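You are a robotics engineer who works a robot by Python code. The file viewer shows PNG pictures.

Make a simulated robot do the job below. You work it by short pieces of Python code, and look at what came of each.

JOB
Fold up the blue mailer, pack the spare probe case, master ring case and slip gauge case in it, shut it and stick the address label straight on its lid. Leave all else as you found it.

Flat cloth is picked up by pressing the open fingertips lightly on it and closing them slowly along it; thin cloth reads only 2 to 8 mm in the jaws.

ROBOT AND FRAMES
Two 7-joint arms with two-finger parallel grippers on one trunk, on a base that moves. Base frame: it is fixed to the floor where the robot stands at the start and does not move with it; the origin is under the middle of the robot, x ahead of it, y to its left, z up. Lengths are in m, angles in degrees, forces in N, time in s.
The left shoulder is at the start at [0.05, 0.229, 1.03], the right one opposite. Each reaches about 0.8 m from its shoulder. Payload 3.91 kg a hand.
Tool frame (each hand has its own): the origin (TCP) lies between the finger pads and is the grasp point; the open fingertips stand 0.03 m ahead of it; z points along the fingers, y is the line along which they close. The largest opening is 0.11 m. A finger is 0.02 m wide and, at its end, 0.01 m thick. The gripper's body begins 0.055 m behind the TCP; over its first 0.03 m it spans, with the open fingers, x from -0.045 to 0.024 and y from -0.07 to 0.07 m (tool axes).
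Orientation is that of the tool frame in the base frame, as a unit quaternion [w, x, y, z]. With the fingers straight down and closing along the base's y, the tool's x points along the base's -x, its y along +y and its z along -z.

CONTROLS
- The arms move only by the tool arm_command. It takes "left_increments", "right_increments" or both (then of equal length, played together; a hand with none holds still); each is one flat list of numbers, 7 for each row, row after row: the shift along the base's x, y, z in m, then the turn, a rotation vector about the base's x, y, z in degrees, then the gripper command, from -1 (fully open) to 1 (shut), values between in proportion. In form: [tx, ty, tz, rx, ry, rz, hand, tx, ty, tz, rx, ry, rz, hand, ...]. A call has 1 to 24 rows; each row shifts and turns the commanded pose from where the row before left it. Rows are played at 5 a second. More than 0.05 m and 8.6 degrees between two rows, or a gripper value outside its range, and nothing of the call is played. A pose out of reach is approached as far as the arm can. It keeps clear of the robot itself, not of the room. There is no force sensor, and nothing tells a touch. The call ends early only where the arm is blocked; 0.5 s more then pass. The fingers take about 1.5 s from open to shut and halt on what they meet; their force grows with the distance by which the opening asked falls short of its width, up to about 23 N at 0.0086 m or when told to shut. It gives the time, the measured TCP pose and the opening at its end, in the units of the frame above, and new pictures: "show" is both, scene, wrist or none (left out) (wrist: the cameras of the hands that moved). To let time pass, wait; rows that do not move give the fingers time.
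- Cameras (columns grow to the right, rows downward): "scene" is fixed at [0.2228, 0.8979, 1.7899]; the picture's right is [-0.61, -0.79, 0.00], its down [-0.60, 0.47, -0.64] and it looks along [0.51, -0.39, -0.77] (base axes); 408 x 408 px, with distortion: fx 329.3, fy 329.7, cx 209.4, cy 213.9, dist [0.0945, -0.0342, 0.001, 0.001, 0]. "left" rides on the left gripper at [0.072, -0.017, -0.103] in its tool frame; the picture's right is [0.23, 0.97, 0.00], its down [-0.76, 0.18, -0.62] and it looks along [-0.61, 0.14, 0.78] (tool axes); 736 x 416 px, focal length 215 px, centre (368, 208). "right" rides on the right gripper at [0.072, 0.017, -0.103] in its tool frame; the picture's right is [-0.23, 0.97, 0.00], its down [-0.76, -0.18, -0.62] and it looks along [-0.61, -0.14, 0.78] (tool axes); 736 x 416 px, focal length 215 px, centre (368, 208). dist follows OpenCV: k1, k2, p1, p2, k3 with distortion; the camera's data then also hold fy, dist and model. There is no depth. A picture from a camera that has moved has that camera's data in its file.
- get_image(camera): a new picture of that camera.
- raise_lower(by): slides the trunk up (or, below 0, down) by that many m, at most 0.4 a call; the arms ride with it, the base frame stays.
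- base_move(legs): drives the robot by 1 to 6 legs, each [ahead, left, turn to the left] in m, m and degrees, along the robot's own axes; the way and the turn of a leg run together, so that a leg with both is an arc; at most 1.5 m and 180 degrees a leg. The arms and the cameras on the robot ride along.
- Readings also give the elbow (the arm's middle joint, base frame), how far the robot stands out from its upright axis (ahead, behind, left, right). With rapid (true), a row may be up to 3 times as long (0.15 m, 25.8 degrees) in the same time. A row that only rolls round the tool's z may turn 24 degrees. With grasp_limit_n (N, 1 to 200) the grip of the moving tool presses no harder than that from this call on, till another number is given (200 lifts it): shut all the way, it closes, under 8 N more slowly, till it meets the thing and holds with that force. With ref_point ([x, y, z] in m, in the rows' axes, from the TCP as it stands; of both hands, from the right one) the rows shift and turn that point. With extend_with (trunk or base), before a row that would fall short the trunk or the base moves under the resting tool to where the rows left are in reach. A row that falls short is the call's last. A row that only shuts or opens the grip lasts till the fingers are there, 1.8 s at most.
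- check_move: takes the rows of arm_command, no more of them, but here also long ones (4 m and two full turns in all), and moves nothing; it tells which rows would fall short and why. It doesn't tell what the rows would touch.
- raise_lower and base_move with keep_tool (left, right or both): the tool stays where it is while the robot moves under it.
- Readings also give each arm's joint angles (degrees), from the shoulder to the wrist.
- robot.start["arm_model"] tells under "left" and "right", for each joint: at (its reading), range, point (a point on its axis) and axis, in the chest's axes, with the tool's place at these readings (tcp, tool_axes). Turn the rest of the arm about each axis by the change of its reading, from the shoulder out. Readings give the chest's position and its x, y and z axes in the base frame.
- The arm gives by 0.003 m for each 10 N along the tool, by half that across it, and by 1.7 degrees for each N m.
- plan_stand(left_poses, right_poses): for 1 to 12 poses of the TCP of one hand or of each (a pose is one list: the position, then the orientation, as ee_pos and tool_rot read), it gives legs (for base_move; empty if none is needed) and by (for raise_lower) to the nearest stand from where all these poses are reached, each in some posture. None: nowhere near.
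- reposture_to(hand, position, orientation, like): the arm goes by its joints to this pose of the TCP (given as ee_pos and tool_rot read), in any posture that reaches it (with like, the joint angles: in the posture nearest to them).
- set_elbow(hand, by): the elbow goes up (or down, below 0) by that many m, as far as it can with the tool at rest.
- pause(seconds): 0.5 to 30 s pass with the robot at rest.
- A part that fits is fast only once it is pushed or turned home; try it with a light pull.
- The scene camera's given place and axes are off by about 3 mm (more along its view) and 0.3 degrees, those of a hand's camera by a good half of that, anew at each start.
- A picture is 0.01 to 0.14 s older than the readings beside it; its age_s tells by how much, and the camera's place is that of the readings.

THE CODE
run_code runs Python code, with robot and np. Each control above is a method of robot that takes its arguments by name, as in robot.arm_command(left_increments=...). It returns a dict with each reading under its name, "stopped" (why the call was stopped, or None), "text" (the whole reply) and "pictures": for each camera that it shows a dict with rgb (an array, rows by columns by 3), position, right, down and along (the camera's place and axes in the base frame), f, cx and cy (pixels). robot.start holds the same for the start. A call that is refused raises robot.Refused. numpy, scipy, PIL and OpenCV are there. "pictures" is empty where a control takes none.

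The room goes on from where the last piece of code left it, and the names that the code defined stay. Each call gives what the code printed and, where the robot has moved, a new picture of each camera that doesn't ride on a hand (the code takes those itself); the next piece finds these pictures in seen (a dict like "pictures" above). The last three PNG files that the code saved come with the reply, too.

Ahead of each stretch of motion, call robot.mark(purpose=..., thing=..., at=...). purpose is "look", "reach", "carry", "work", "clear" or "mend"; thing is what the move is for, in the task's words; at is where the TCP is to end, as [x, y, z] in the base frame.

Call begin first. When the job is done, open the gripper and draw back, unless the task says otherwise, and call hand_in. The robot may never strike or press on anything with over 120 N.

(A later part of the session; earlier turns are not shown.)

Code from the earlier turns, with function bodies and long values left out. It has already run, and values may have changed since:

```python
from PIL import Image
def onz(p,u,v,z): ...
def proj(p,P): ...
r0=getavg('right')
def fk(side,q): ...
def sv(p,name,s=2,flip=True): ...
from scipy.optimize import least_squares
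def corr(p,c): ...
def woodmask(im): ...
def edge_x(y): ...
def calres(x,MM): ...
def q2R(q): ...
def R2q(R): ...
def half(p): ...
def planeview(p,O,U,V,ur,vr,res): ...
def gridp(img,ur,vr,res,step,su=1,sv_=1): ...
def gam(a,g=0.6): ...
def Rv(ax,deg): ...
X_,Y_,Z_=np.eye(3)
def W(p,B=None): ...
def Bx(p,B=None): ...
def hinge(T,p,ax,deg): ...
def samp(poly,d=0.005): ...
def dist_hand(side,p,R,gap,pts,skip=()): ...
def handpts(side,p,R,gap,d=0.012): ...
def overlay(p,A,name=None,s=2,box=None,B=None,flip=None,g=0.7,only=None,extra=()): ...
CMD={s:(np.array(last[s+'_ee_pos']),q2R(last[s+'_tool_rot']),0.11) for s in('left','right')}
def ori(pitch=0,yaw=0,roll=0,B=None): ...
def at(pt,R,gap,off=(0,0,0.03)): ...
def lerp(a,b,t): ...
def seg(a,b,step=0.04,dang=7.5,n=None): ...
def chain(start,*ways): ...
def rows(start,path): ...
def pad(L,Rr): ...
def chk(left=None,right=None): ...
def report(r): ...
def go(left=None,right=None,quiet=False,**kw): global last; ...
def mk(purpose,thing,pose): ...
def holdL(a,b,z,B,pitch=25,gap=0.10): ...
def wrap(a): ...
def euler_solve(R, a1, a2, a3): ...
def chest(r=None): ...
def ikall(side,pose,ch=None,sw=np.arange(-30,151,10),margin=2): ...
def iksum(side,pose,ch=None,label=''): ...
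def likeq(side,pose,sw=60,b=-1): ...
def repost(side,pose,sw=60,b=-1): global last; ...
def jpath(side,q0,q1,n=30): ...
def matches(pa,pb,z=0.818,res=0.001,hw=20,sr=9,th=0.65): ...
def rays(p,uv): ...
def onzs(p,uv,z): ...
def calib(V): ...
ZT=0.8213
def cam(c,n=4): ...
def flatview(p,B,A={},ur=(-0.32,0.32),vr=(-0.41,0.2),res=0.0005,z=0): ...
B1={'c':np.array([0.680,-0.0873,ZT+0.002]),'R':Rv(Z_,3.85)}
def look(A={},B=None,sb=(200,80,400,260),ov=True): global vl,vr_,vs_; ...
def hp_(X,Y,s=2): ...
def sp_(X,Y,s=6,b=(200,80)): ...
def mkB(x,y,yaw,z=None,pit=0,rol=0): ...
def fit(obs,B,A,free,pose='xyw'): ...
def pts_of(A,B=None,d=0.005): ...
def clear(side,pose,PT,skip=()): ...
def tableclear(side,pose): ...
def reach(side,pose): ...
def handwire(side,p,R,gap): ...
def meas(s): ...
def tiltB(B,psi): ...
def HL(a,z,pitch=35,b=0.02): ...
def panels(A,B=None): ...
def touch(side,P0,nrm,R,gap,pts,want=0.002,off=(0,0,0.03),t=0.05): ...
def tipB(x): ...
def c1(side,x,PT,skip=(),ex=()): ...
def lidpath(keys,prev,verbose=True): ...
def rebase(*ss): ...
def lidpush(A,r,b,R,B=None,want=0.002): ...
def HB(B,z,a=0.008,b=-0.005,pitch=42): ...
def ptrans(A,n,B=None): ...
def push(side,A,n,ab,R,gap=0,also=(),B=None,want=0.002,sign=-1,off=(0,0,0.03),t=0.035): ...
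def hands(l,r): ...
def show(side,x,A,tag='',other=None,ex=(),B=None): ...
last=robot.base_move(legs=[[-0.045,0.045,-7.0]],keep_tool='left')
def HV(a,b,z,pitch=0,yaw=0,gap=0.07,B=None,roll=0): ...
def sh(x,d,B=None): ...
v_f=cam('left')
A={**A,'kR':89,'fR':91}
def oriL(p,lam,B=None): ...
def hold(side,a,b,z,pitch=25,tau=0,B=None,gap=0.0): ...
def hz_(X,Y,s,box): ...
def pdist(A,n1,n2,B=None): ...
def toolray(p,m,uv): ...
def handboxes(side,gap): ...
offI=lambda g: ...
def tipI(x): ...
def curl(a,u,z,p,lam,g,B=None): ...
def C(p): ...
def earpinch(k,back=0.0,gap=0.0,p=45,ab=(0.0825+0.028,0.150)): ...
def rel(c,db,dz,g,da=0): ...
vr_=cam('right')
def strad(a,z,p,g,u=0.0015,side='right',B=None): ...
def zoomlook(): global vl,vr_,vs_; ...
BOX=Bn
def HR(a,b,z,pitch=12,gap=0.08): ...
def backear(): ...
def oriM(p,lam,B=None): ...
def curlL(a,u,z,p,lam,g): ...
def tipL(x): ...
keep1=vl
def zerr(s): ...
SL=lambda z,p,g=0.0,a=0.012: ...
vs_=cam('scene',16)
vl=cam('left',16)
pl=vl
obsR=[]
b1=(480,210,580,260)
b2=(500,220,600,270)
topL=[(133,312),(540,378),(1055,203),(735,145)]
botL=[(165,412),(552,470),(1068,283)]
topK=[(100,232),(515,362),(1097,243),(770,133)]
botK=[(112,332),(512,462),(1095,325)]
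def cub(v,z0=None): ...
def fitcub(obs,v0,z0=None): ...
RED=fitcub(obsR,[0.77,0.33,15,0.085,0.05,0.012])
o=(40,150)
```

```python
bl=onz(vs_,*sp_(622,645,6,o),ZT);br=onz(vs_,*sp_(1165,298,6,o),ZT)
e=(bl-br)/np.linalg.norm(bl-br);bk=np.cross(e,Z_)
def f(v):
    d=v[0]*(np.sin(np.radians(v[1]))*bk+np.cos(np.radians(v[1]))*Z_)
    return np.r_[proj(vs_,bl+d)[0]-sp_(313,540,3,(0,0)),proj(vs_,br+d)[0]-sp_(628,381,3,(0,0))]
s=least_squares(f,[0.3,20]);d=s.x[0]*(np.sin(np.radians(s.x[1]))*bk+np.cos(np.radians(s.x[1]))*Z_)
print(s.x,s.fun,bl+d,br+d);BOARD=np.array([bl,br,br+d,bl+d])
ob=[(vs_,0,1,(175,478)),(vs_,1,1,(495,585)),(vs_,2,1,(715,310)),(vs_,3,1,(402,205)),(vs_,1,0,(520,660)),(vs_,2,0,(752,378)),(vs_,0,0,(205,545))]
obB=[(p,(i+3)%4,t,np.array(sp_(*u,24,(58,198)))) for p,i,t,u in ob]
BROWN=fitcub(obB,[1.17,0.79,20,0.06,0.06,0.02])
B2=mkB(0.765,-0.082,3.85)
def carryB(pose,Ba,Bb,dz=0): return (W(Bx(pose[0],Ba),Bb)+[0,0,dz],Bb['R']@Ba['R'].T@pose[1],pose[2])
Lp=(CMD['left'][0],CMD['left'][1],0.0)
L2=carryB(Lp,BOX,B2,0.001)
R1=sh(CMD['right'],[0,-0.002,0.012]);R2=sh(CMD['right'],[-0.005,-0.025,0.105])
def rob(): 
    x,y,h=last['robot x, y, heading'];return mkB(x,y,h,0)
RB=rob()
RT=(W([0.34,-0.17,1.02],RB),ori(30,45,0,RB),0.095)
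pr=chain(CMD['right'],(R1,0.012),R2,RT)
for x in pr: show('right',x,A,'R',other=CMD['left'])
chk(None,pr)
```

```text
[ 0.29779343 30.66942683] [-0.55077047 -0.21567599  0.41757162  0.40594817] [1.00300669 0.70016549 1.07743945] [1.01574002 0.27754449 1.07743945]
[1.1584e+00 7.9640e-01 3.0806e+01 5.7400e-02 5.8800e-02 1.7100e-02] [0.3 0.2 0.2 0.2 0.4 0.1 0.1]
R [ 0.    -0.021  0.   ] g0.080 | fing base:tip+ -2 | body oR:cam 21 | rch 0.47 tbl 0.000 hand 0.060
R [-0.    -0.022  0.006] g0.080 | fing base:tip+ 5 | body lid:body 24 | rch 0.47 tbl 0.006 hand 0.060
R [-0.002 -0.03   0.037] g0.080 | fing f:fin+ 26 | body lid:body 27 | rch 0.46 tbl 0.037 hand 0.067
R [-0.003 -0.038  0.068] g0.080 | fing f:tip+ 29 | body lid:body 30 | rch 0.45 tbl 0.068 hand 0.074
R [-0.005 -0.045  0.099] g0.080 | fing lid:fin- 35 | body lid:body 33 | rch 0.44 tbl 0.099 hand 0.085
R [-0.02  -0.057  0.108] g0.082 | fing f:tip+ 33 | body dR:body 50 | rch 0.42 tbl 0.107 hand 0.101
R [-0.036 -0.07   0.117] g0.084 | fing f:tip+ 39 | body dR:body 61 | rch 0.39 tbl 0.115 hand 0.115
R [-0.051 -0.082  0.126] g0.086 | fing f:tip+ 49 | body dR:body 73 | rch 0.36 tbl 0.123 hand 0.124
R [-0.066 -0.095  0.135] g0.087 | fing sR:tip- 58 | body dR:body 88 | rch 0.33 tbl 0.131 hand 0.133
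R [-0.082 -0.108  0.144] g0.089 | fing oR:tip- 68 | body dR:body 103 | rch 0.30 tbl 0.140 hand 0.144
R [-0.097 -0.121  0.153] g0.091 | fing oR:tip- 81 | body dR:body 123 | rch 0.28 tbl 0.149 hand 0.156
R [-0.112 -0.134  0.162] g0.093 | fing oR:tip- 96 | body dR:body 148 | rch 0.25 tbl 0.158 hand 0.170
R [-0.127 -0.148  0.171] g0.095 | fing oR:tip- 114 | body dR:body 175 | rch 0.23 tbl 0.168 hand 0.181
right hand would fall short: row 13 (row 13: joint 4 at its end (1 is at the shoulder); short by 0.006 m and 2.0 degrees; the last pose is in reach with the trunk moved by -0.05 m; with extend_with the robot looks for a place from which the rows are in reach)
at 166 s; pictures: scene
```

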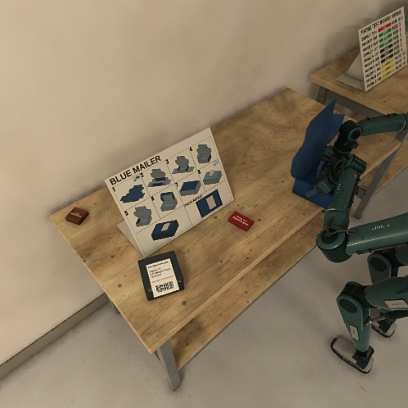

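```python
from scipy.spatial import cKDTree
sl=onz(vs_,*sp_(460,452,6,o),ZT);sr=sl+(br-bl)
disp=np.array([onz(vs_,*sp_(*u,6,(40,180)),ZT+0.075) for u in [(588,487),(805,425),(862,650),(648,722)]]);print(disp)
ROOM={'board':np.vstack([samp(BOARD,0.01),samp(np.array([sl,sr,BOARD[2],BOARD[3]]),0.01),samp(np.array([bl,sl,BOARD[3]]),0.01)]),'disp':samp(disp,0.01)}
TREE={k:cKDTree(v) for k,v in ROOM.items()}
def roomclear(P,r=0):
    q=Bx(P,B1);o={k:t.query(P)[0].min()-r for k,t in TREE.items()};o['wall']=0.625-q[:,0].max()-r;return o
def legpath(S,legs,n=12):
    "S=(x,y,heading)"
    out=[np.array(S,float)]
    for a,l,t in legs:
        p=out[-1].copy()
        for i in range(n):
            for j in range(10):
                h=np.radians(p[2]+t/n/20);p[:2]+=np.array([a*np.cos(h)-l*np.sin(h),a*np.sin(h)+l*np.cos(h)])/n/10;p[2]+=t/n/10
            out.append(p.copy())
    return np.array(out)
def leg(S,T):
    t=(T[2]-S[2]+180)%360-180;h=np.radians(S[2]+t/2);d=np.array(T[:2])-S[:2];k=1 if abs(t)<1e-6 else np.radians(t)/2/np.sin(np.radians(t)/2)
    return [float(k*(d[0]*np.cos(h)+d[1]*np.sin(h))),float(k*(-d[0]*np.sin(h)+d[1]*np.cos(h))),float(t)]
def stB(a,b,h): p=W([a,b,0],B1);return np.array([p[0],p[1],h+3.85])
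def feetclear(S):
    Rb=mkB(*S,0);P=W([[x,y,0] for x in np.linspace(-0.12,0.2,5) for y in(-0.19,-0.1,0,0.1,0.19)],Rb);q=Bx(P,B1)
    return np.hypot(np.maximum(-0.043-q[:,0],0),np.maximum(q[:,1]-0.935,0)).min()
def walkcheck(S,legs,Lr,Rr_):
    for s in legpath(S,legs,5):
        Rb=mkB(*s,0);t=''
        for side,x in(('left',Lr),('right',Rr_)):
            xw=(W(x[0],Rb),Rb['R']@x[1],x[2]);c=roomclear(handpts(side,*xw,d=0.02));t+=' | %s %s '%(side,Bx(xw[0],B1)[:2].round(2))+' '.join('%s %.2f'%kv for kv in c.items())
        print(Bx([s[0],s[1],0],B1)[:2].round(2),round(s[2]-3.85),'feet %.2f'%feetclear(s),t)
I0=mkB(0,0,0,0)
LTr=(np.array([0.37,0.20,0.98]),ori(40,-30,0,I0),0.09);RTr=(np.array([0.37,-0.15,0.97]),ori(30,0,0,I0),0.09)
S0=np.array(last['robot x, y, heading'])
S1=stB(-0.36,0.93,0);S2=stB(0.06,1.26,-45)
legs=[leg(S0,S1),leg(S1,stB(-0.25,1.23,-22)),leg(stB(-0.25,1.23,-22),S2)];print(legs)
walkcheck(S0,legs,LTr,RTr)
```

```text
[[0.8017087  0.73208691 0.8963    ]
 [0.76357957 0.62114299 0.8963    ]
 [0.63598509 0.67300256 0.8963    ]
 [0.66883848 0.77524289 0.8963    ]]
[[0.10816351737605366, 0.9495524818376239, -3.5500000000000114], [0.051049316095895594, 0.3174235241628814, -22.0], [0.24357865842200763, 0.19744003924427028, -23.0]]
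[-0.44 -0.02] 4 feet 0.18  | left [-0.08  0.2 ] board 0.30 disp 0.49 wall 0.66 | right [-0.06 -0.15] board 0.52 disp 0.81 wall 0.66
[-0.43  0.17] 3 feet 0.18  | left [-0.07  0.39] board 0.27 disp 0.32 wall 0.64 | right [-0.05  0.04] board 0.37 disp 0.63 wall 0.65
[-0.41  0.36] 2 feet 0.16  | left [-0.05  0.57] board 0.26 disp 0.15 wall 0.63 | right [-0.04  0.22] board 0.27 disp 0.45 wall 0.64
[-0.4   0.55] 1 feet 0.15  | left [-0.03  0.76] board 0.25 disp 0.06 wall 0.61 | right [-0.02  0.41] board 0.24 disp 0.28 wall 0.62
[-0.38  0.74] 1 feet 0.14  | left [-0.01  0.94] board 0.30 disp 0.09 wall 0.59 | right [-0.01  0.59] board 0.24 disp 0.11 wall 0.61
[-0.36  0.93] 0 feet 0.12  | left [0.01 1.13] board 0.40 disp 0.22 wall 0.56 | right [0.01 0.78] board 0.23 disp 0.05 wall 0.59
[-0.35  0.99] -4 feet 0.11  | left [0.04 1.16] board 0.41 disp 0.25 wall 0.53 | right [0.01 0.82] board 0.23 disp 0.04 wall 0.59
[-0.33  1.05] -9 feet 0.10  | left [0.07 1.2 ] board 0.43 disp 0.28 wall 0.50 | right [0.01 0.85] board 0.23 disp 0.04 wall 0.58
[-0.31  1.12] -13 feet 0.10  | left [0.1  1.23] board 0.44 disp 0.31 wall 0.47 | right [0.02 0.88] board 0.24 disp 0.05 wall 0.57
[-0.28  1.17] -18 feet 0.10  | left [0.13 1.25] board 0.46 disp 0.35 wall 0.43 | right [0.03 0.92] board 0.25 disp 0.05 wall 0.56
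[-0.25  1.23] -22 feet 0.10  | left [0.17 1.28] board 0.48 disp 0.38 wall 0.40 | right [0.04 0.95] board 0.26 disp 0.06 wall 0.55
[-0.19  1.25] -27 feet 0.07  | left [0.23 1.26] board 0.45 disp 0.38 wall 0.33 | right [0.07 0.95] board 0.23 disp 0.05 wall 0.50
[-0.13  1.26] -31 feet 0.06  | left [0.29 1.24] board 0.42 disp 0.39 wall 0.27 | right [0.11 0.94] board 0.20 disp 0.06 wall 0.47
[-0.07  1.26] -36 feet 0.06  | left [0.35 1.21] board 0.40 disp 0.38 wall 0.21 | right [0.15 0.92] board 0.17 disp 0.06 wall 0.43
[-0.    1.26] -40 feet 0.05  | left [0.41 1.18] board 0.37 disp 0.38 wall 0.16 | right [0.18 0.91] board 0.14 disp 0.06 wall 0.39
[0.06 1.26] -45 feet 0.05  | left [0.46 1.14] board 0.34 disp 0.38 wall 0.10 | right [0.22 0.89] board 0.11 disp 0.06 wall 0.35
at 166 s; pictures: none, as the robot has not moved
```

```python
LTr=(np.array([0.385,0.20,1.0]),ori(40,-30,0,I0),0.09);RTr=(np.array([0.39,-0.15,1.0]),ori(30,0,0,I0),0.09)
def inR(x,Rb=None): Rb=Rb or rob();return (W(x[0],Rb),Rb['R']@x[1],x[2])
RT=inR(RTr);LT=inR(LTr)
Rm=(sh(R2,[-0.04,-0.05,0.04])[0],ori(18,60,0),0.085)
pr=chain(CMD['right'],(R1,0.012),R2,Rm,RT)
pl_=[Lp]*5+seg(Lp,L2,0.012)
print(len(pr),len(pl_))
for x in pr[4:]: show('right',x,A,'R',other=L2,B=B2)
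chk(pl_,pr)
L3=(L2[0],L2[1],0.04);L4=(L3[0]-L3[1][:,2]*0.075,L3[1],0.05)
for x in chain(L3,L4,LT): show('left',x,A,'L',other=RT,B=B2)
```

```text
19 12
R [-0.005 -0.045  0.099] g0.080 | fing f:tip+ 27 | body lid:body 81 | rch 0.44 tbl 0.099 hand 0.076
R [-0.012 -0.055  0.107] g0.081 | fing f:tip+ 38 | body dR:body 88 | rch 0.43 tbl 0.107 hand 0.093
R [-0.019 -0.064  0.115] g0.082 | fing f:tip+ 48 | body dR:body 90 | rch 0.41 tbl 0.115 hand 0.111
R [-0.026 -0.074  0.124] g0.083 | fing iR:tip- 56 | body dR:body 92 | rch 0.39 tbl 0.122 hand 0.124
R [-0.033 -0.084  0.132] g0.084 | fing iR:tip- 57 | body dR:body 97 | rch 0.38 tbl 0.131 hand 0.133
R [-0.04  -0.093  0.14 ] g0.085 | fing iR:tip- 63 | body dR:body 104 | rch 0.36 tbl 0.139 hand 0.140
R [-0.043 -0.098  0.141] g0.086 | fing oR:tip- 64 | body dR:body 108 | rch 0.35 tbl 0.139 hand 0.140
R [-0.047 -0.103  0.142] g0.086 | fing oR:tip- 66 | body dR:body 112 | rch 0.33 tbl 0.140 hand 0.139
R [-0.05  -0.109  0.143] g0.087 | fing oR:tip- 70 | body dR:body 120 | rch 0.32 tbl 0.140 hand 0.139
R [-0.053 -0.114  0.145] g0.087 | fing oR:tip- 74 | body dR:body 129 | rch 0.31 tbl 0.141 hand 0.140
R [-0.057 -0.119  0.146] g0.088 | fing oR:tip- 78 | body dR:body 140 | rch 0.30 tbl 0.142 hand 0.142
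R [-0.06  -0.125  0.147] g0.088 | fing f:tip+ 81 | body dR:bodb 150 | rch 0.28 tbl 0.143 hand 0.144
R [-0.064 -0.131  0.148] g0.089 | fing f:tip+ 82 | body dR:bodb 157 | rch 0.28 tbl 0.144 hand 0.148
R [-0.068 -0.137  0.149] g0.089 | fing f:tip+ 82 | body oR:body 164 | rch 0.27 tbl 0.146 hand 0.152
R [-0.072 -0.143  0.151] g0.090 | fing f:tip+ 82 | body oR:body 166 | rch 0.26 tbl 0.148 hand 0.158
every row is in reach
L [0.071 0.109 0.07 ] g0.045 | fing iL:tip- 17 | body oL:body 58 | rch 0.40 tbl 0.067 hand 0.154
L [0.053 0.112 0.103] g0.050 | fing iL:tip- 31 | body oL:body 91 | rch 0.38 tbl 0.100 hand 0.153
L [0.028 0.133 0.115] g0.060 | fing iL:tip- 37 | body oL:body 107 | rch 0.34 tbl 0.112 hand 0.176
L [0.004 0.154 0.128] g0.070 | fing oL:tip- 50 | body oL:body 132 | rch 0.30 tbl 0.124 hand 0.196
L [-0.021  0.175  0.141] g0.080 | fing oL:tip- 78 | body oL:body 162 | rch 0.27 tbl 0.136 hand 0.216
L [-0.046  0.196  0.154] g0.090 | fing oL:tip- 111 | body oL:body 195 | rch 0.24 tbl 0.149 hand 0.229
at 166 s; pictures: scene
```

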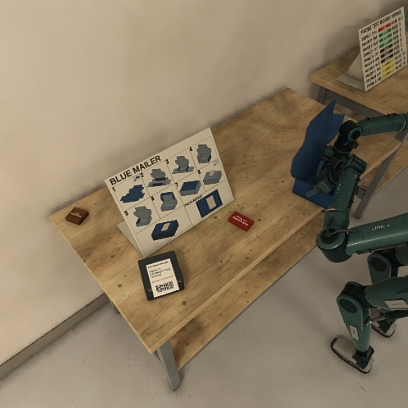

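```python
mk('carry','blue mailer',L2)
go([Lp],None,quiet=True,grasp_limit_n=14)
print(last['left_finger_gap'])
pl_=[Lp]*4+seg(Lp,L2,0.008)
go(pl_,pr)
look(A,B2)
```

```text
0.0092
left [0.7525 0.0431 0.8862] err mm [-1.6  1.4 -0.3] deg [0.2 0.2 0.5] gap 0.0093 q [52.1, 29.3, -64.8, 98.9, 34.4, -82.3, 56.1] elb [0.4657, 0.259, 1.0191]
right [ 0.6485 -0.2363  0.9967] err mm [-1.4  1.2 -3.3] deg [-0.7 -0.1 -0.3] gap 0.0897 q [56.9, 43.6, -61.0, 137.3, 45.7, -105.9, 75.9] elb [0.5502, -0.5313, 1.063]
t 172.2 chest [0.2405, -0.1397, 1.1834] stopped None
at 172 s; pictures: scene, a.png, b.png, c.png
```

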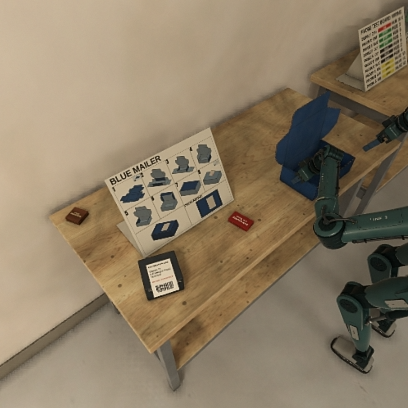

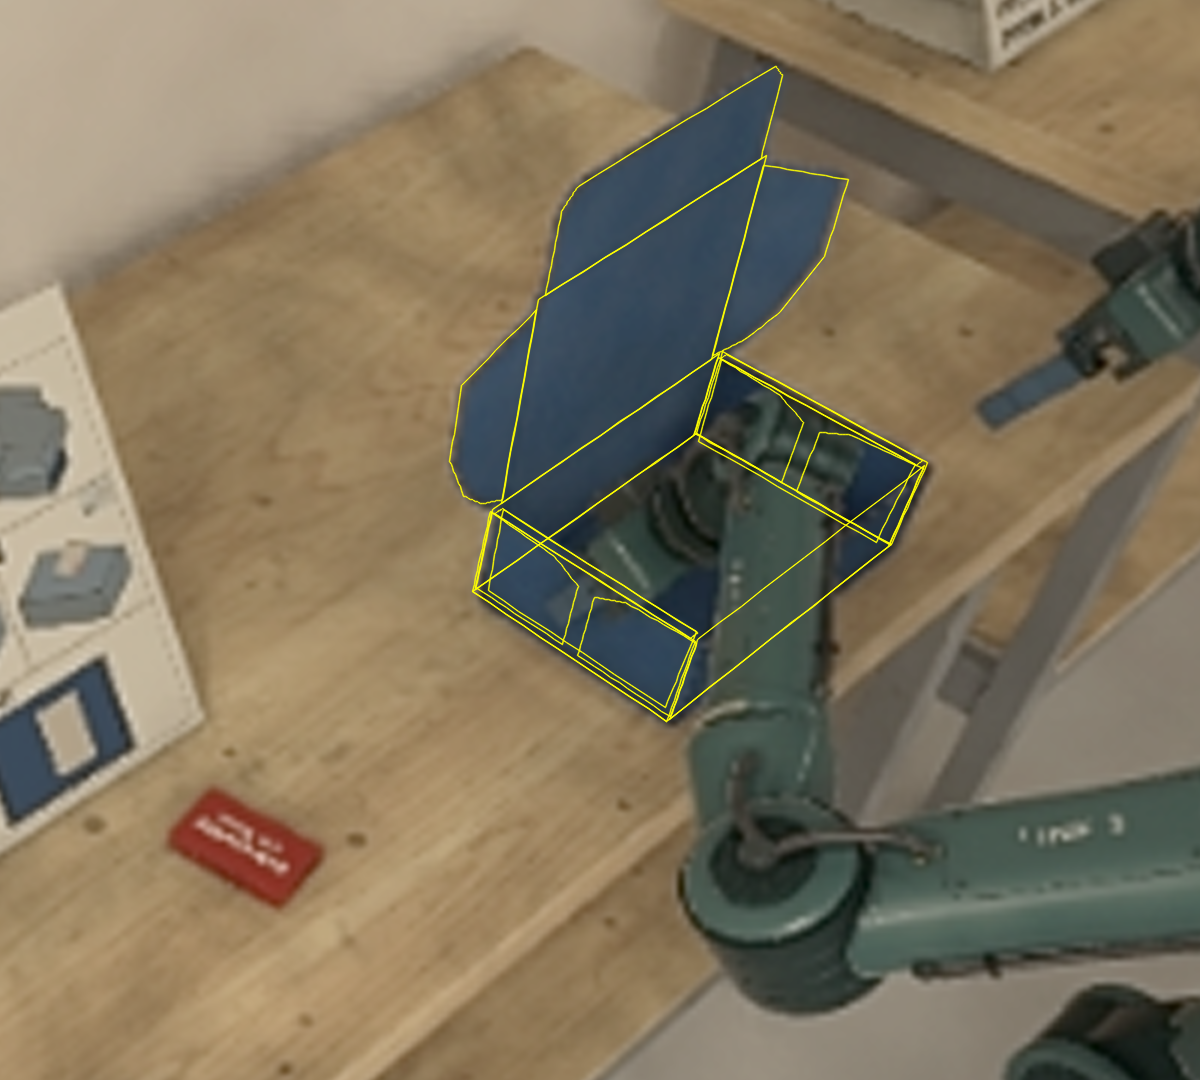

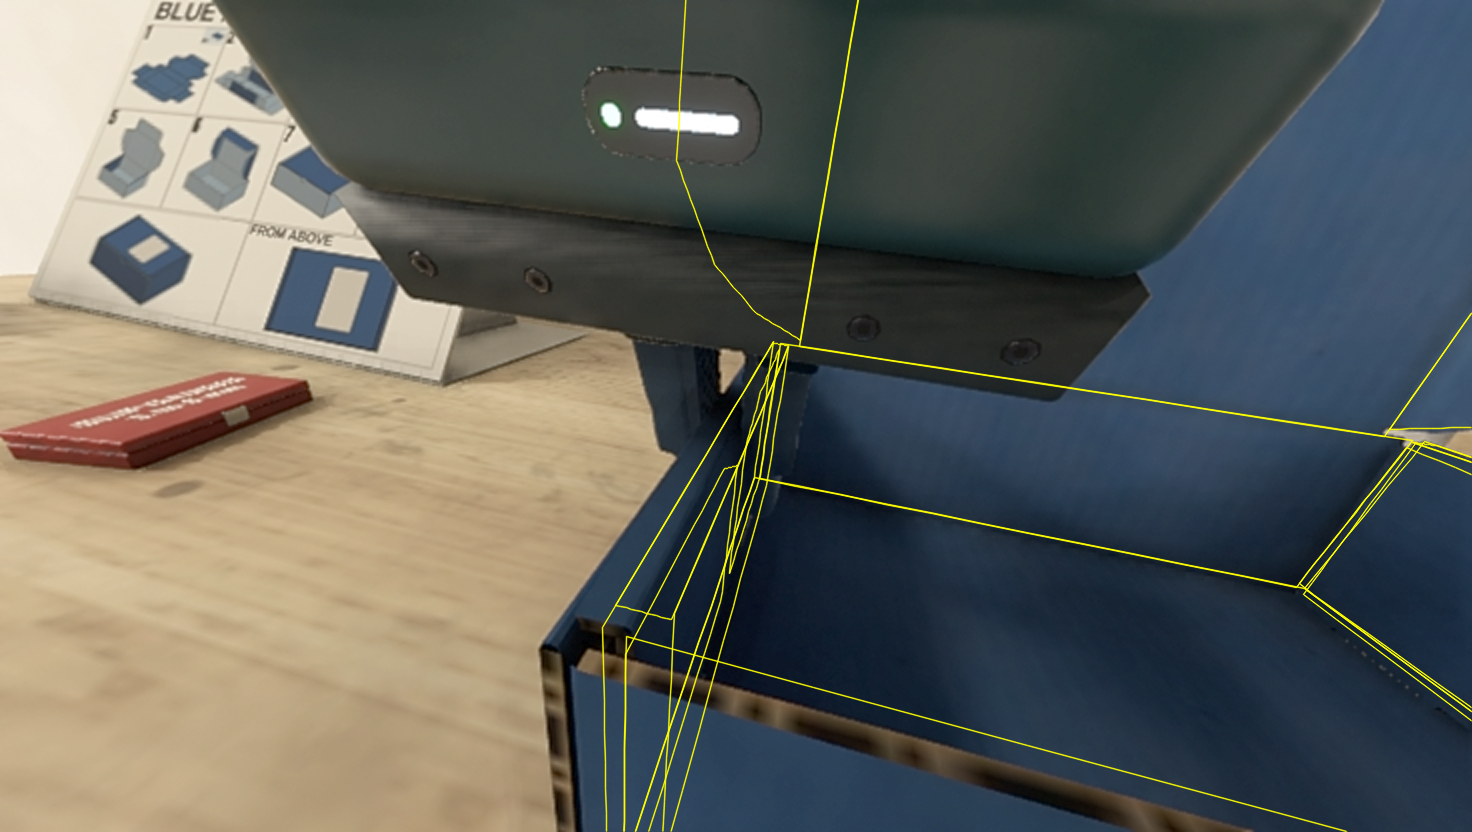

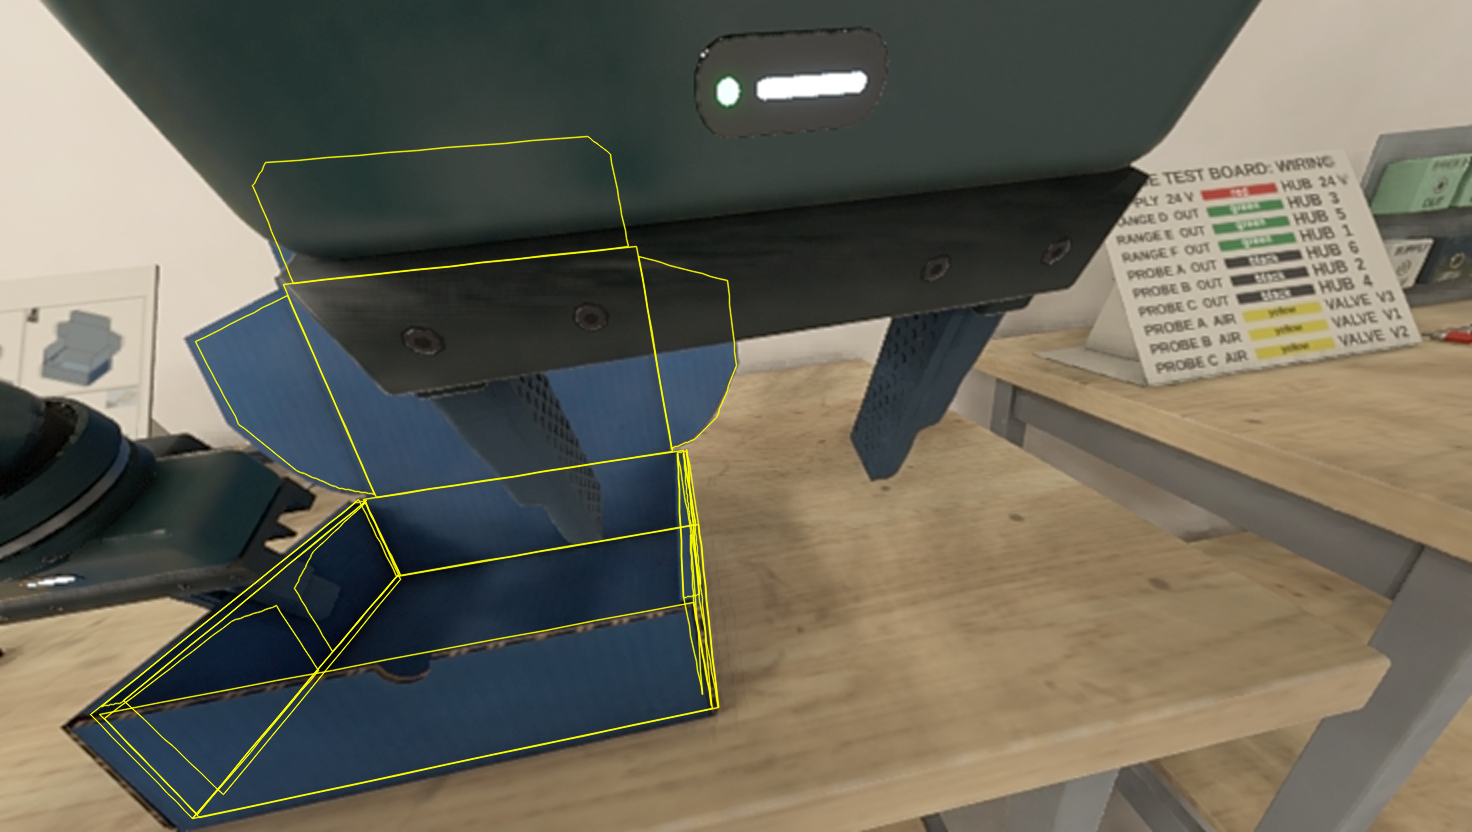

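```python
keepB=vl;keepR=vr_;BOX=B2
L3=(L2[0],L2[1],0.04);L4=(L3[0]-L3[1][:,2]*0.07,L3[1],0.05)
mk('clear','blue mailer',LT)
go([L3]+chain(L3,L4,LT),None,grasp_limit_n=200)
look(A,BOX)
S0=np.array(last['robot x, y, heading'])
Sa=stB(-0.39,0.93,0);Sb=stB(-0.27,1.25,-22);Sc=stB(0.02,1.29,-45)
legs=[leg(S0,Sa),leg(Sa,Sb),leg(Sb,Sc)];print(legs)
walkcheck(S0,legs,LTr,RTr)
print(last['stands out'])
```

```text
left [0.5988 0.11   1.0011] err mm [-1.   1.1  1.1] deg [ 0.3  0.  -0. ] gap 0.0896 q [44.8, 72.6, -50.8, 142.0, 55.1, -64.1, 38.0] elb [0.3039, 0.3956, 1.1134]
right [ 0.6488 -0.2363  0.9965] err mm [-1.1  1.2 -3.5] deg [-0.6  0.1 -0.2] gap 0.0897 q [57.1, 43.5, -60.8, 137.3, 46.0, -106.1, 75.9] elb [0.5514, -0.5277, 1.0615]
t 174.6 chest [0.2412, -0.1394, 1.1823] stopped None
[[0.07807358094973876, 0.9504916729463609, -3.5500000000000114], [0.057086426415299714, 0.3390970556876589, -22.0], [0.22123183130970211, 0.1947219444465406, -23.0]]
[-0.44 -0.02] 4 feet 0.18  | left [-0.07  0.2 ] board 0.30 disp 0.49 wall 0.64 | right [-0.04 -0.15] board 0.52 disp 0.81 wall 0.64
[-0.43  0.17] 3 feet 0.18  | left [-0.06  0.39] board 0.27 disp 0.32 wall 0.63 | right [-0.04  0.04] board 0.37 disp 0.63 wall 0.64
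[-0.43  0.36] 2 feet 0.18  | left [-0.05  0.57] board 0.27 disp 0.16 wall 0.62 | right [-0.03  0.22] board 0.28 disp 0.45 wall 0.63
[-0.42  0.55] 1 feet 0.17  | left [-0.04  0.76] board 0.26 disp 0.08 wall 0.61 | right [-0.02  0.41] board 0.26 disp 0.28 wall 0.62
[-0.4   0.74] 1 feet 0.16  | left [-0.02  0.94] board 0.32 disp 0.11 wall 0.60 | right [-0.01  0.59] board 0.26 disp 0.13 wall 0.61
[-0.39  0.93] 0 feet 0.15  | left [-0.    1.13] board 0.41 disp 0.23 wall 0.58 | right [0.   0.78] board 0.25 disp 0.08 wall 0.60
[-0.38  1.  ] -4 feet 0.14  | left [0.02 1.17] board 0.43 disp 0.26 wall 0.55 | right [0.   0.82] board 0.25 disp 0.07 wall 0.60
[-0.36  1.06] -9 feet 0.13  | left [0.05 1.2 ] board 0.44 disp 0.29 wall 0.52 | right [0.01 0.86] board 0.26 disp 0.07 wall 0.59
[-0.33  1.13] -13 feet 0.13  | left [0.09 1.23] board 0.46 disp 0.33 wall 0.48 | right [0.01 0.89] board 0.26 disp 0.08 wall 0.58
[-0.3   1.19] -18 feet 0.13  | left [0.12 1.26] board 0.48 disp 0.36 wall 0.44 | right [0.02 0.93] board 0.27 disp 0.08 wall 0.56
[-0.27  1.25] -22 feet 0.13  | left [0.16 1.29] board 0.49 disp 0.39 wall 0.40 | right [0.04 0.96] board 0.28 disp 0.09 wall 0.55
[-0.21  1.27] -27 feet 0.11  | left [0.22 1.27] board 0.47 disp 0.40 wall 0.34 | right [0.07 0.96] board 0.25 disp 0.09 wall 0.51
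[-0.16  1.28] -31 feet 0.09  | left [0.28 1.25] board 0.44 disp 0.40 wall 0.29 | right [0.1  0.95] board 0.23 disp 0.09 wall 0.48
[-0.1   1.29] -36 feet 0.08  | left [0.33 1.23] board 0.41 disp 0.39 wall 0.23 | right [0.13 0.94] board 0.20 disp 0.09 wall 0.44
[-0.04  1.29] -40 feet 0.08  | left [0.38 1.19] board 0.38 disp 0.39 wall 0.18 | right [0.16 0.92] board 0.18 disp 0.09 wall 0.41
[0.02 1.29] -45 feet 0.08  | left [0.43 1.16] board 0.35 disp 0.38 wall 0.13 | right [0.19 0.91] board 0.15 disp 0.08 wall 0.38
[0.438, 0.295, 0.585, 0.499]
at 175 s; pictures: scene, a.png, b.png, c.png
```

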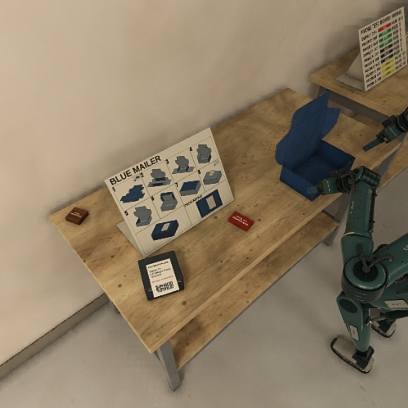

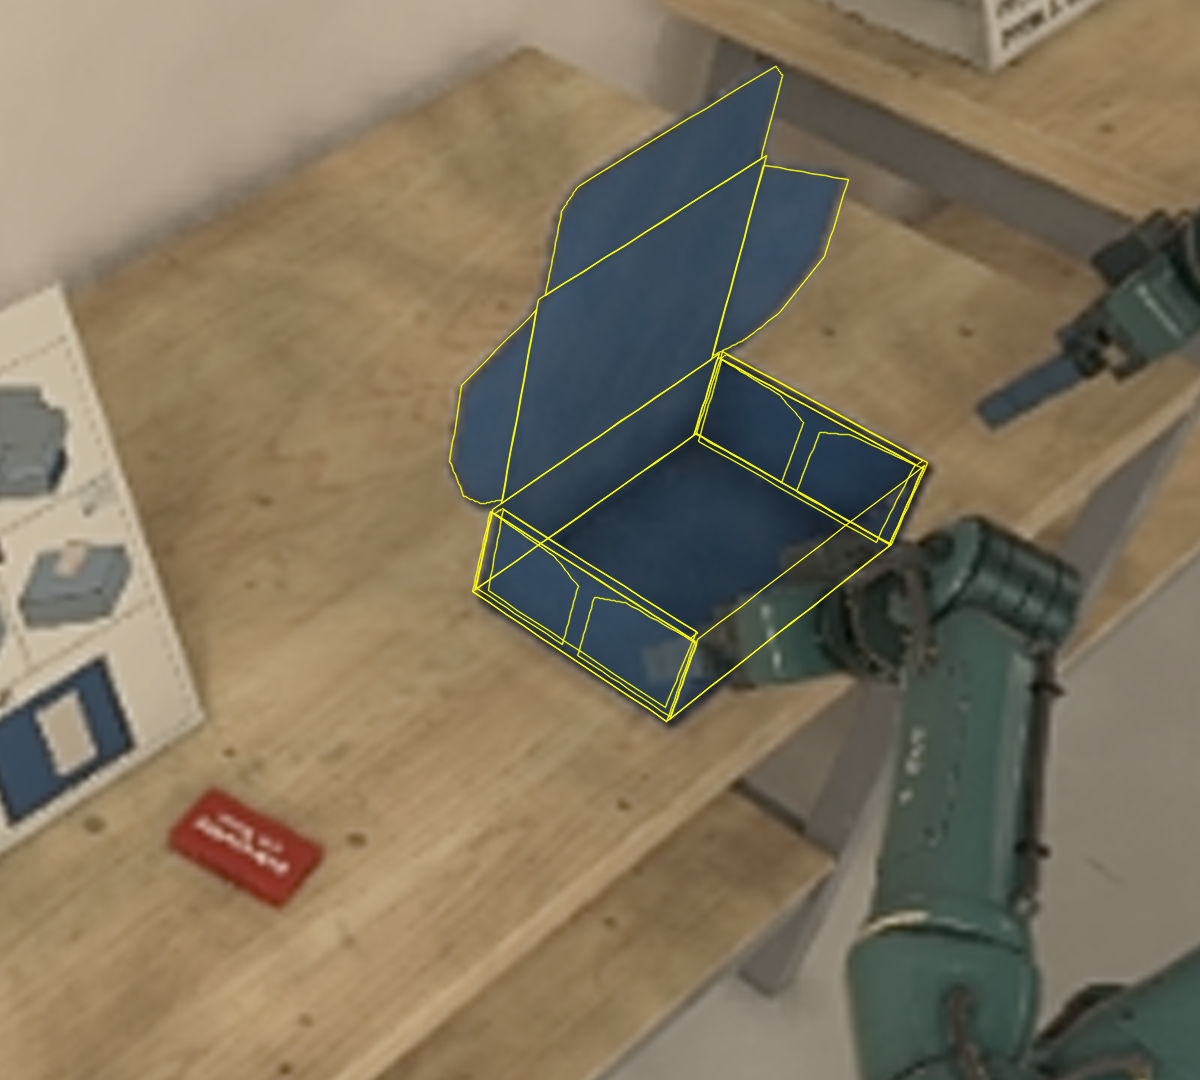

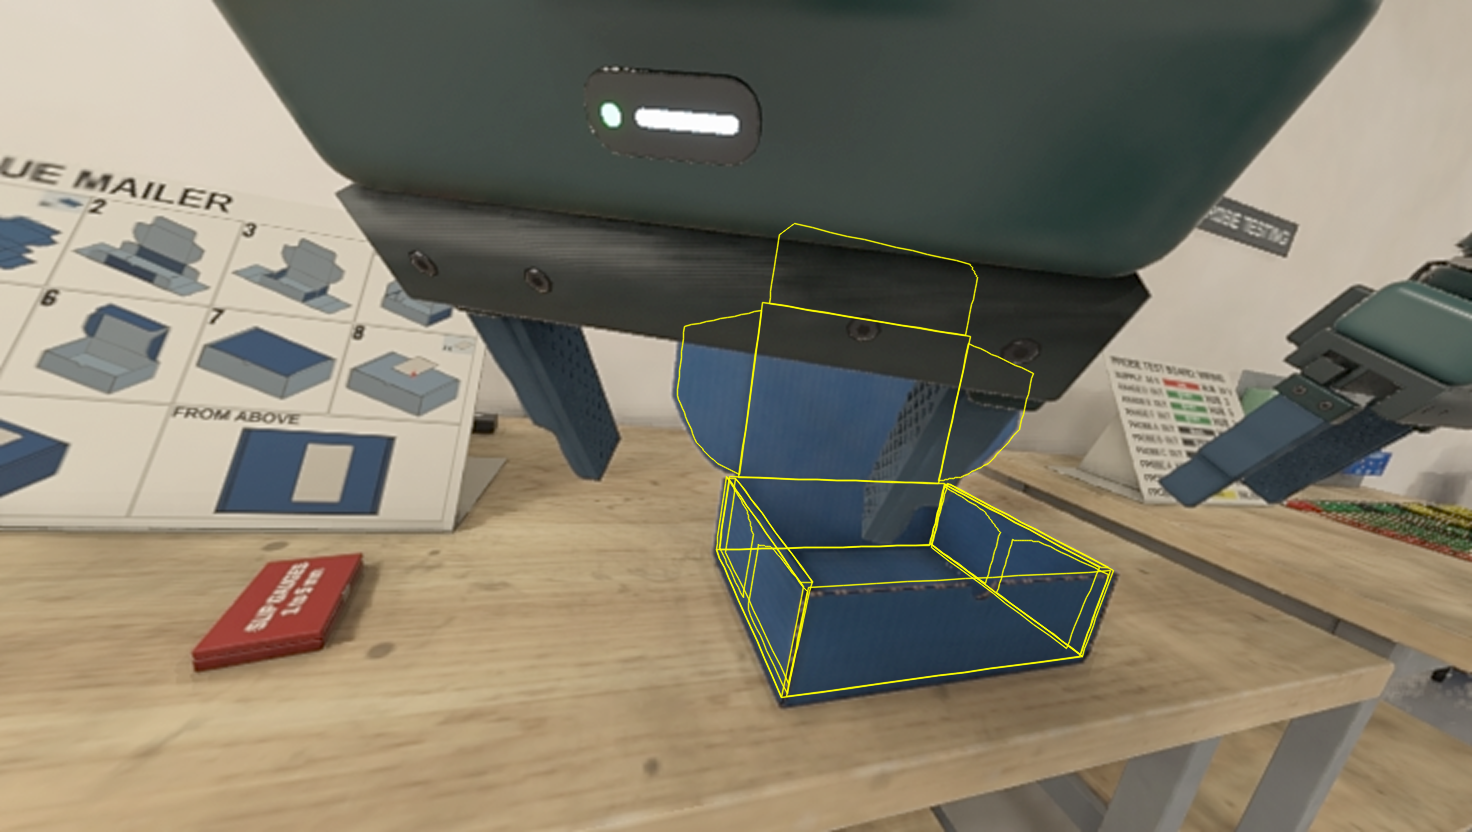

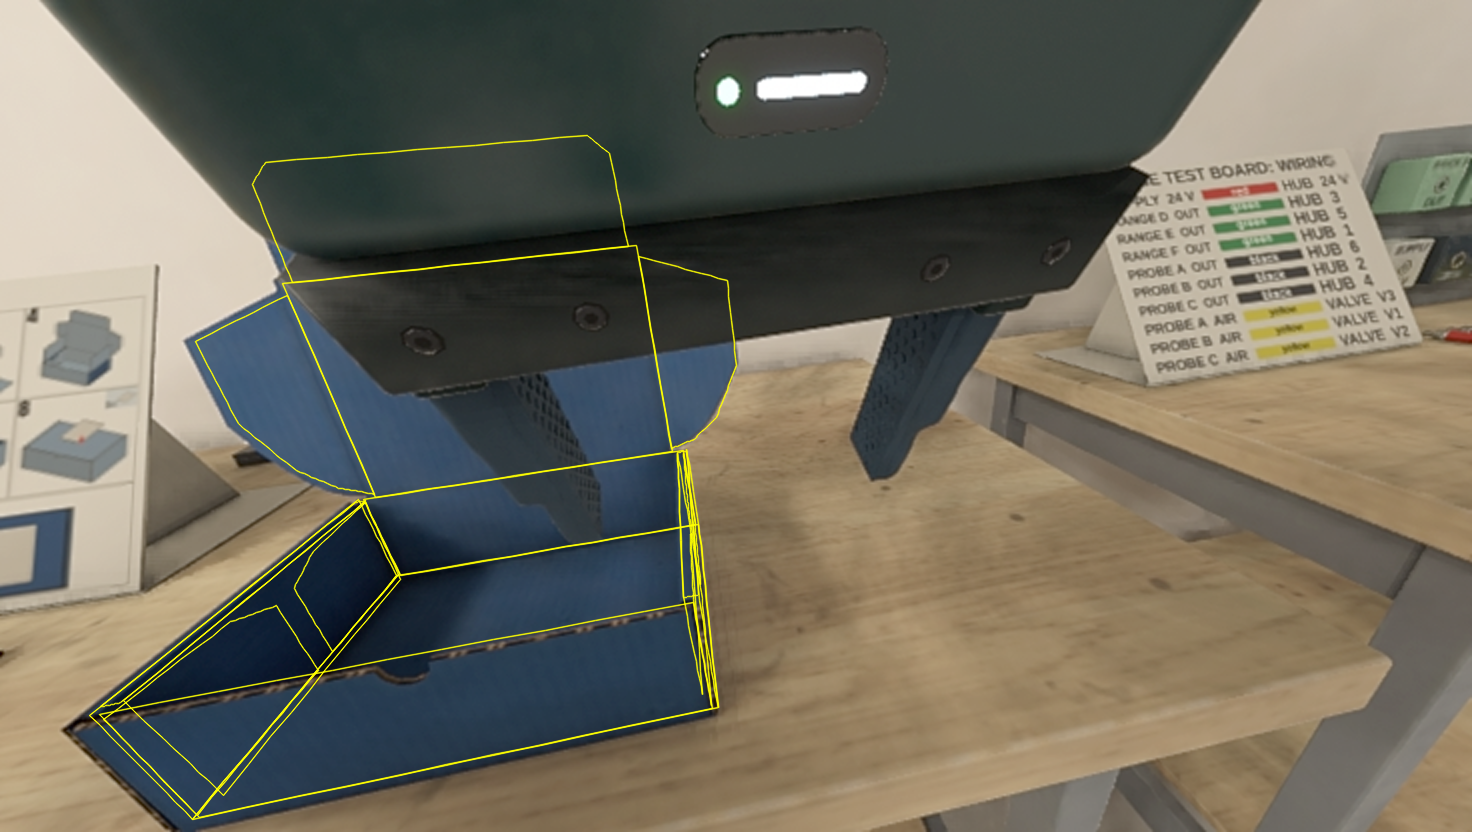

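```python
keepL2=vl;keepR2=vr_
def crop(p,X0,Y0,X1,Y1,s=12,name='a.png',g=0.7):
    "X,Y in flipped 2x picture"
    box=(736-X1//2,416-Y1//2,736-X0//2,416-Y0//2);overlay(p,None,name,s=s,box=box,flip=2,g=g);print(name,box);return box
bx1=crop(vl,440,380,560,480,16,'a.png');bx2=crop(vr_,200,410,340,510,16,'b.png')
U=(br-bl)/np.linalg.norm(br-bl);V=-d/np.linalg.norm(d)
im=planeview(vl,BOARD[3],U,V,(0.1,0.44),(0.03,0.31),0.0003);Image.fromarray(gam(im,0.8)).save('c.png')
iksum('left',CMD['left']);iksum('right',CMD['right'])
```

```text
a.png (456, 176, 516, 226)
b.png (566, 161, 636, 211)
 | q6+1 sw 40..140(11) best 50 [15, 48, -13, 142, -129, 87, -160] | q6-1 sw 20..140(13) best 50 [15, 48, -13, 142, 51, -87, 20] 
 | q6+1 sw 60..130(9) best 70 [61, 45, -64, 137, -132, 103, -102] | q6-1 sw 60..130(9) best 70 [61, 45, -64, 137, 48, -103, 78]
at 175 s; pictures: a.png, b.png, c.png
```

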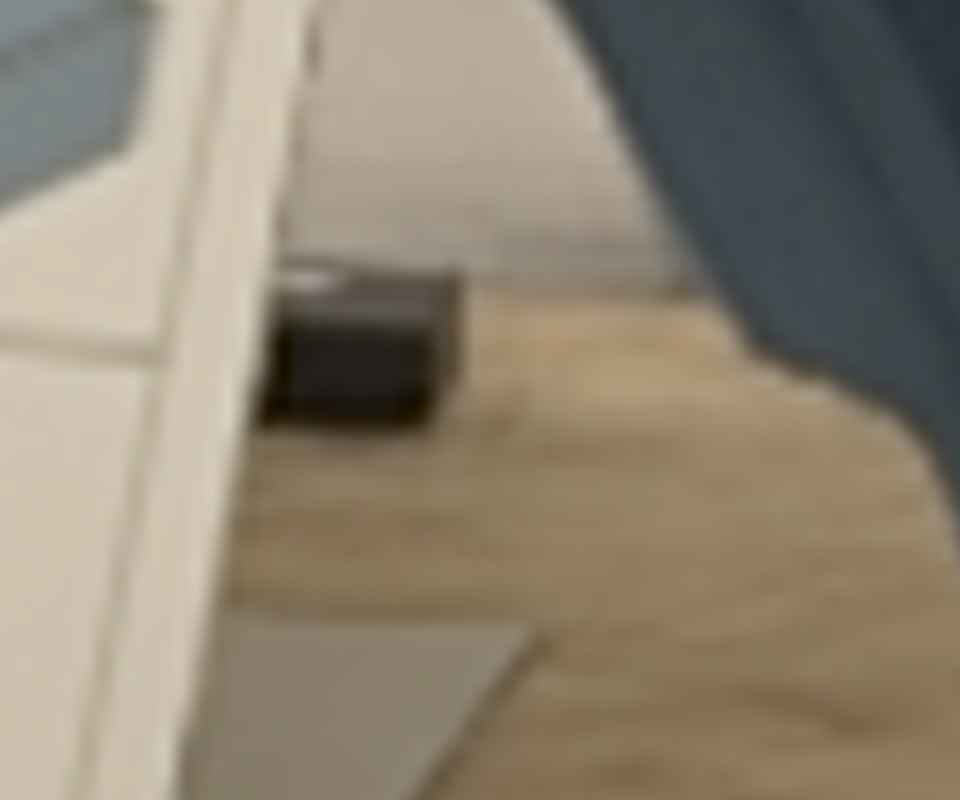

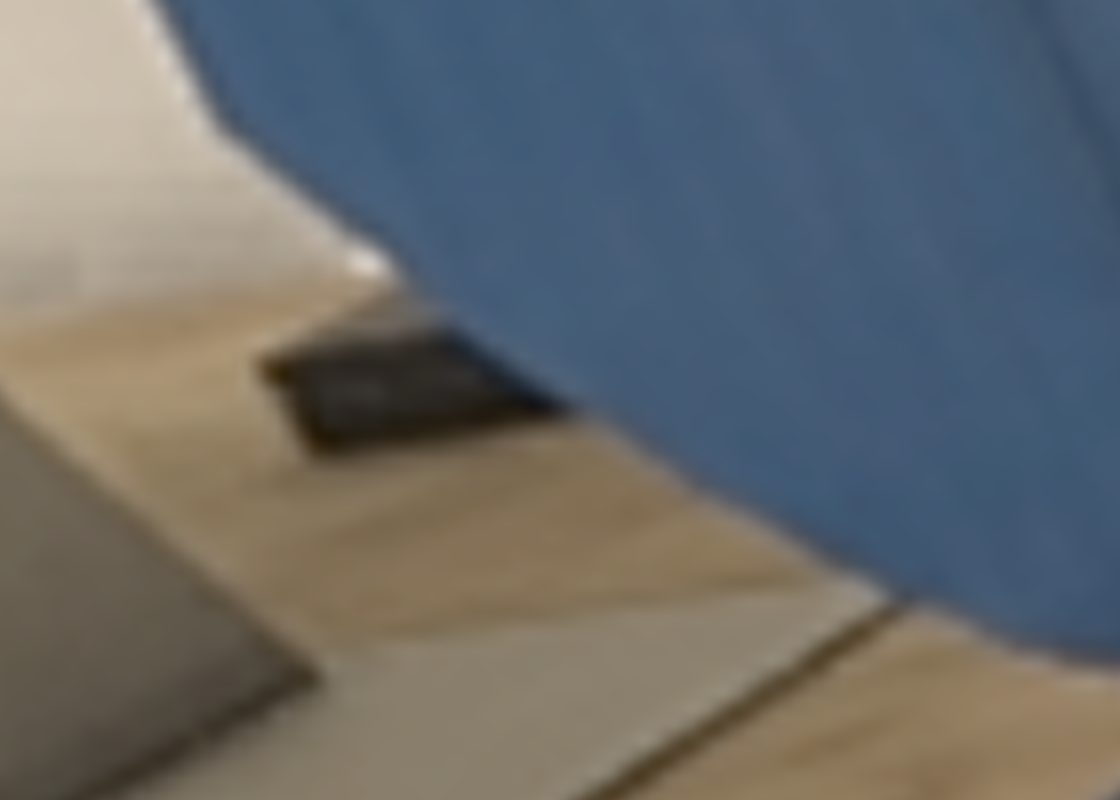

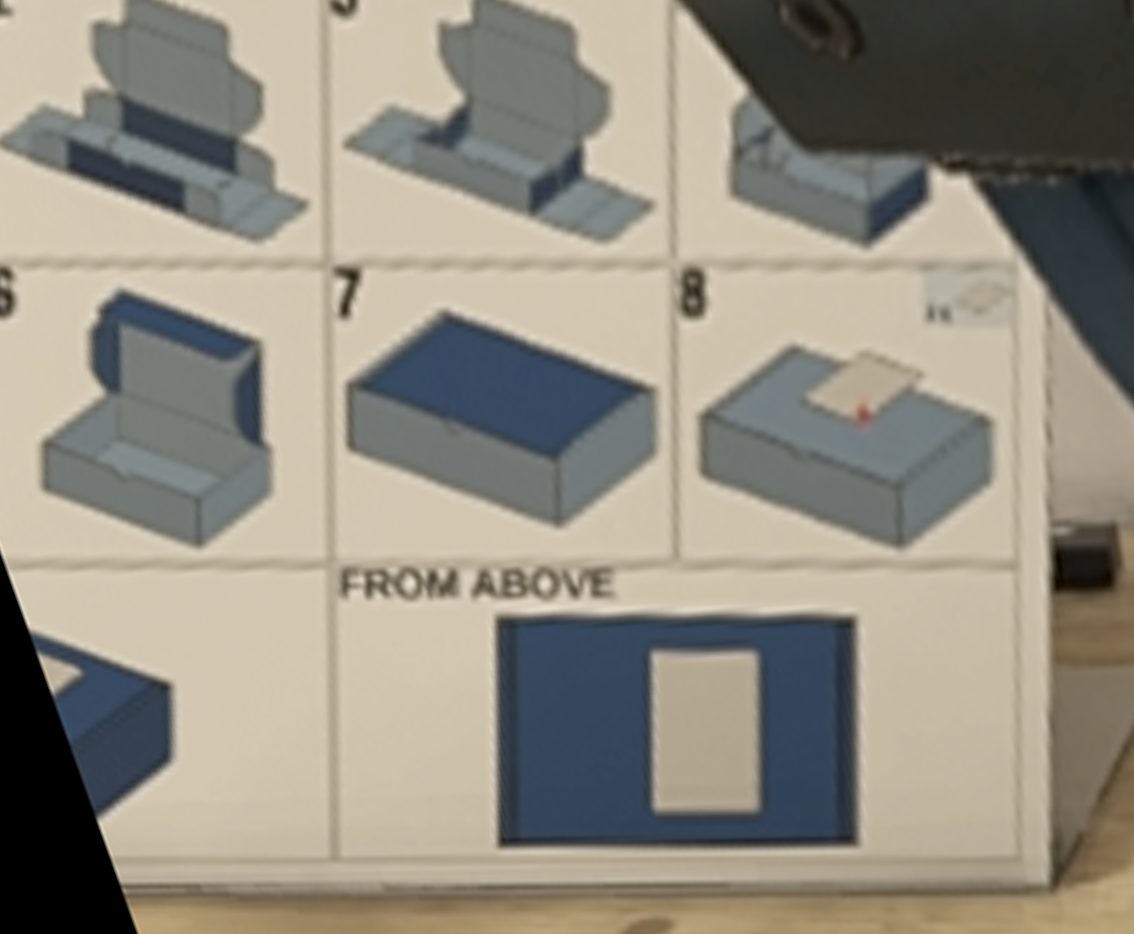

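```python
obK=[(vl,1,0,hz_(432,432,16,bx1)),(vl,2,0,hz_(462,378,16,bx1)),(vl,1,1,hz_(437,325,16,bx1)),(vl,2,1,hz_(465,272,16,bx1)),(vr_,0,0,hz_(312,460,16,bx2)),(vr_,0,1,hz_(252,362,16,bx2))]
for p,i,t,u in obK: print(i,t,onz(p,*u,ZT+0.022*t))
print('stand',onz(vl,*hz_(550,632,16,bx1),ZT),onz(vr_,*hz_(915,603,16,bx2),ZT))
BLACK=fitcub(obK,[1.18,0.41,20,0.07,0.05,0.022]);print(Bx([*BLACK[:2],0],B1))
```

```text
1 0 [1.16443241 0.33403102 0.8213    ]
2 0 [1.20189651 0.33942655 0.8213    ]
1 1 [1.16046057 0.33252411 0.8433    ]
2 1 [1.20069507 0.33907071 0.8433    ]
0 0 [1.14338445 0.47143173 0.8213    ]
0 1 [1.13767309 0.46497665 0.8433    ]
stand [1.05946512 0.28636774 0.8213    ] [1.0467796  0.28577737 0.8213    ]
[1.173  0.4052 8.9859 0.0398 0.1385 0.0208] [0.1 0.1 0.1 0.1 0.1 0.2]
[ 0.5249962   0.45830748 -0.8233    ]
at 175 s; pictures: none, as the robot has not moved
```

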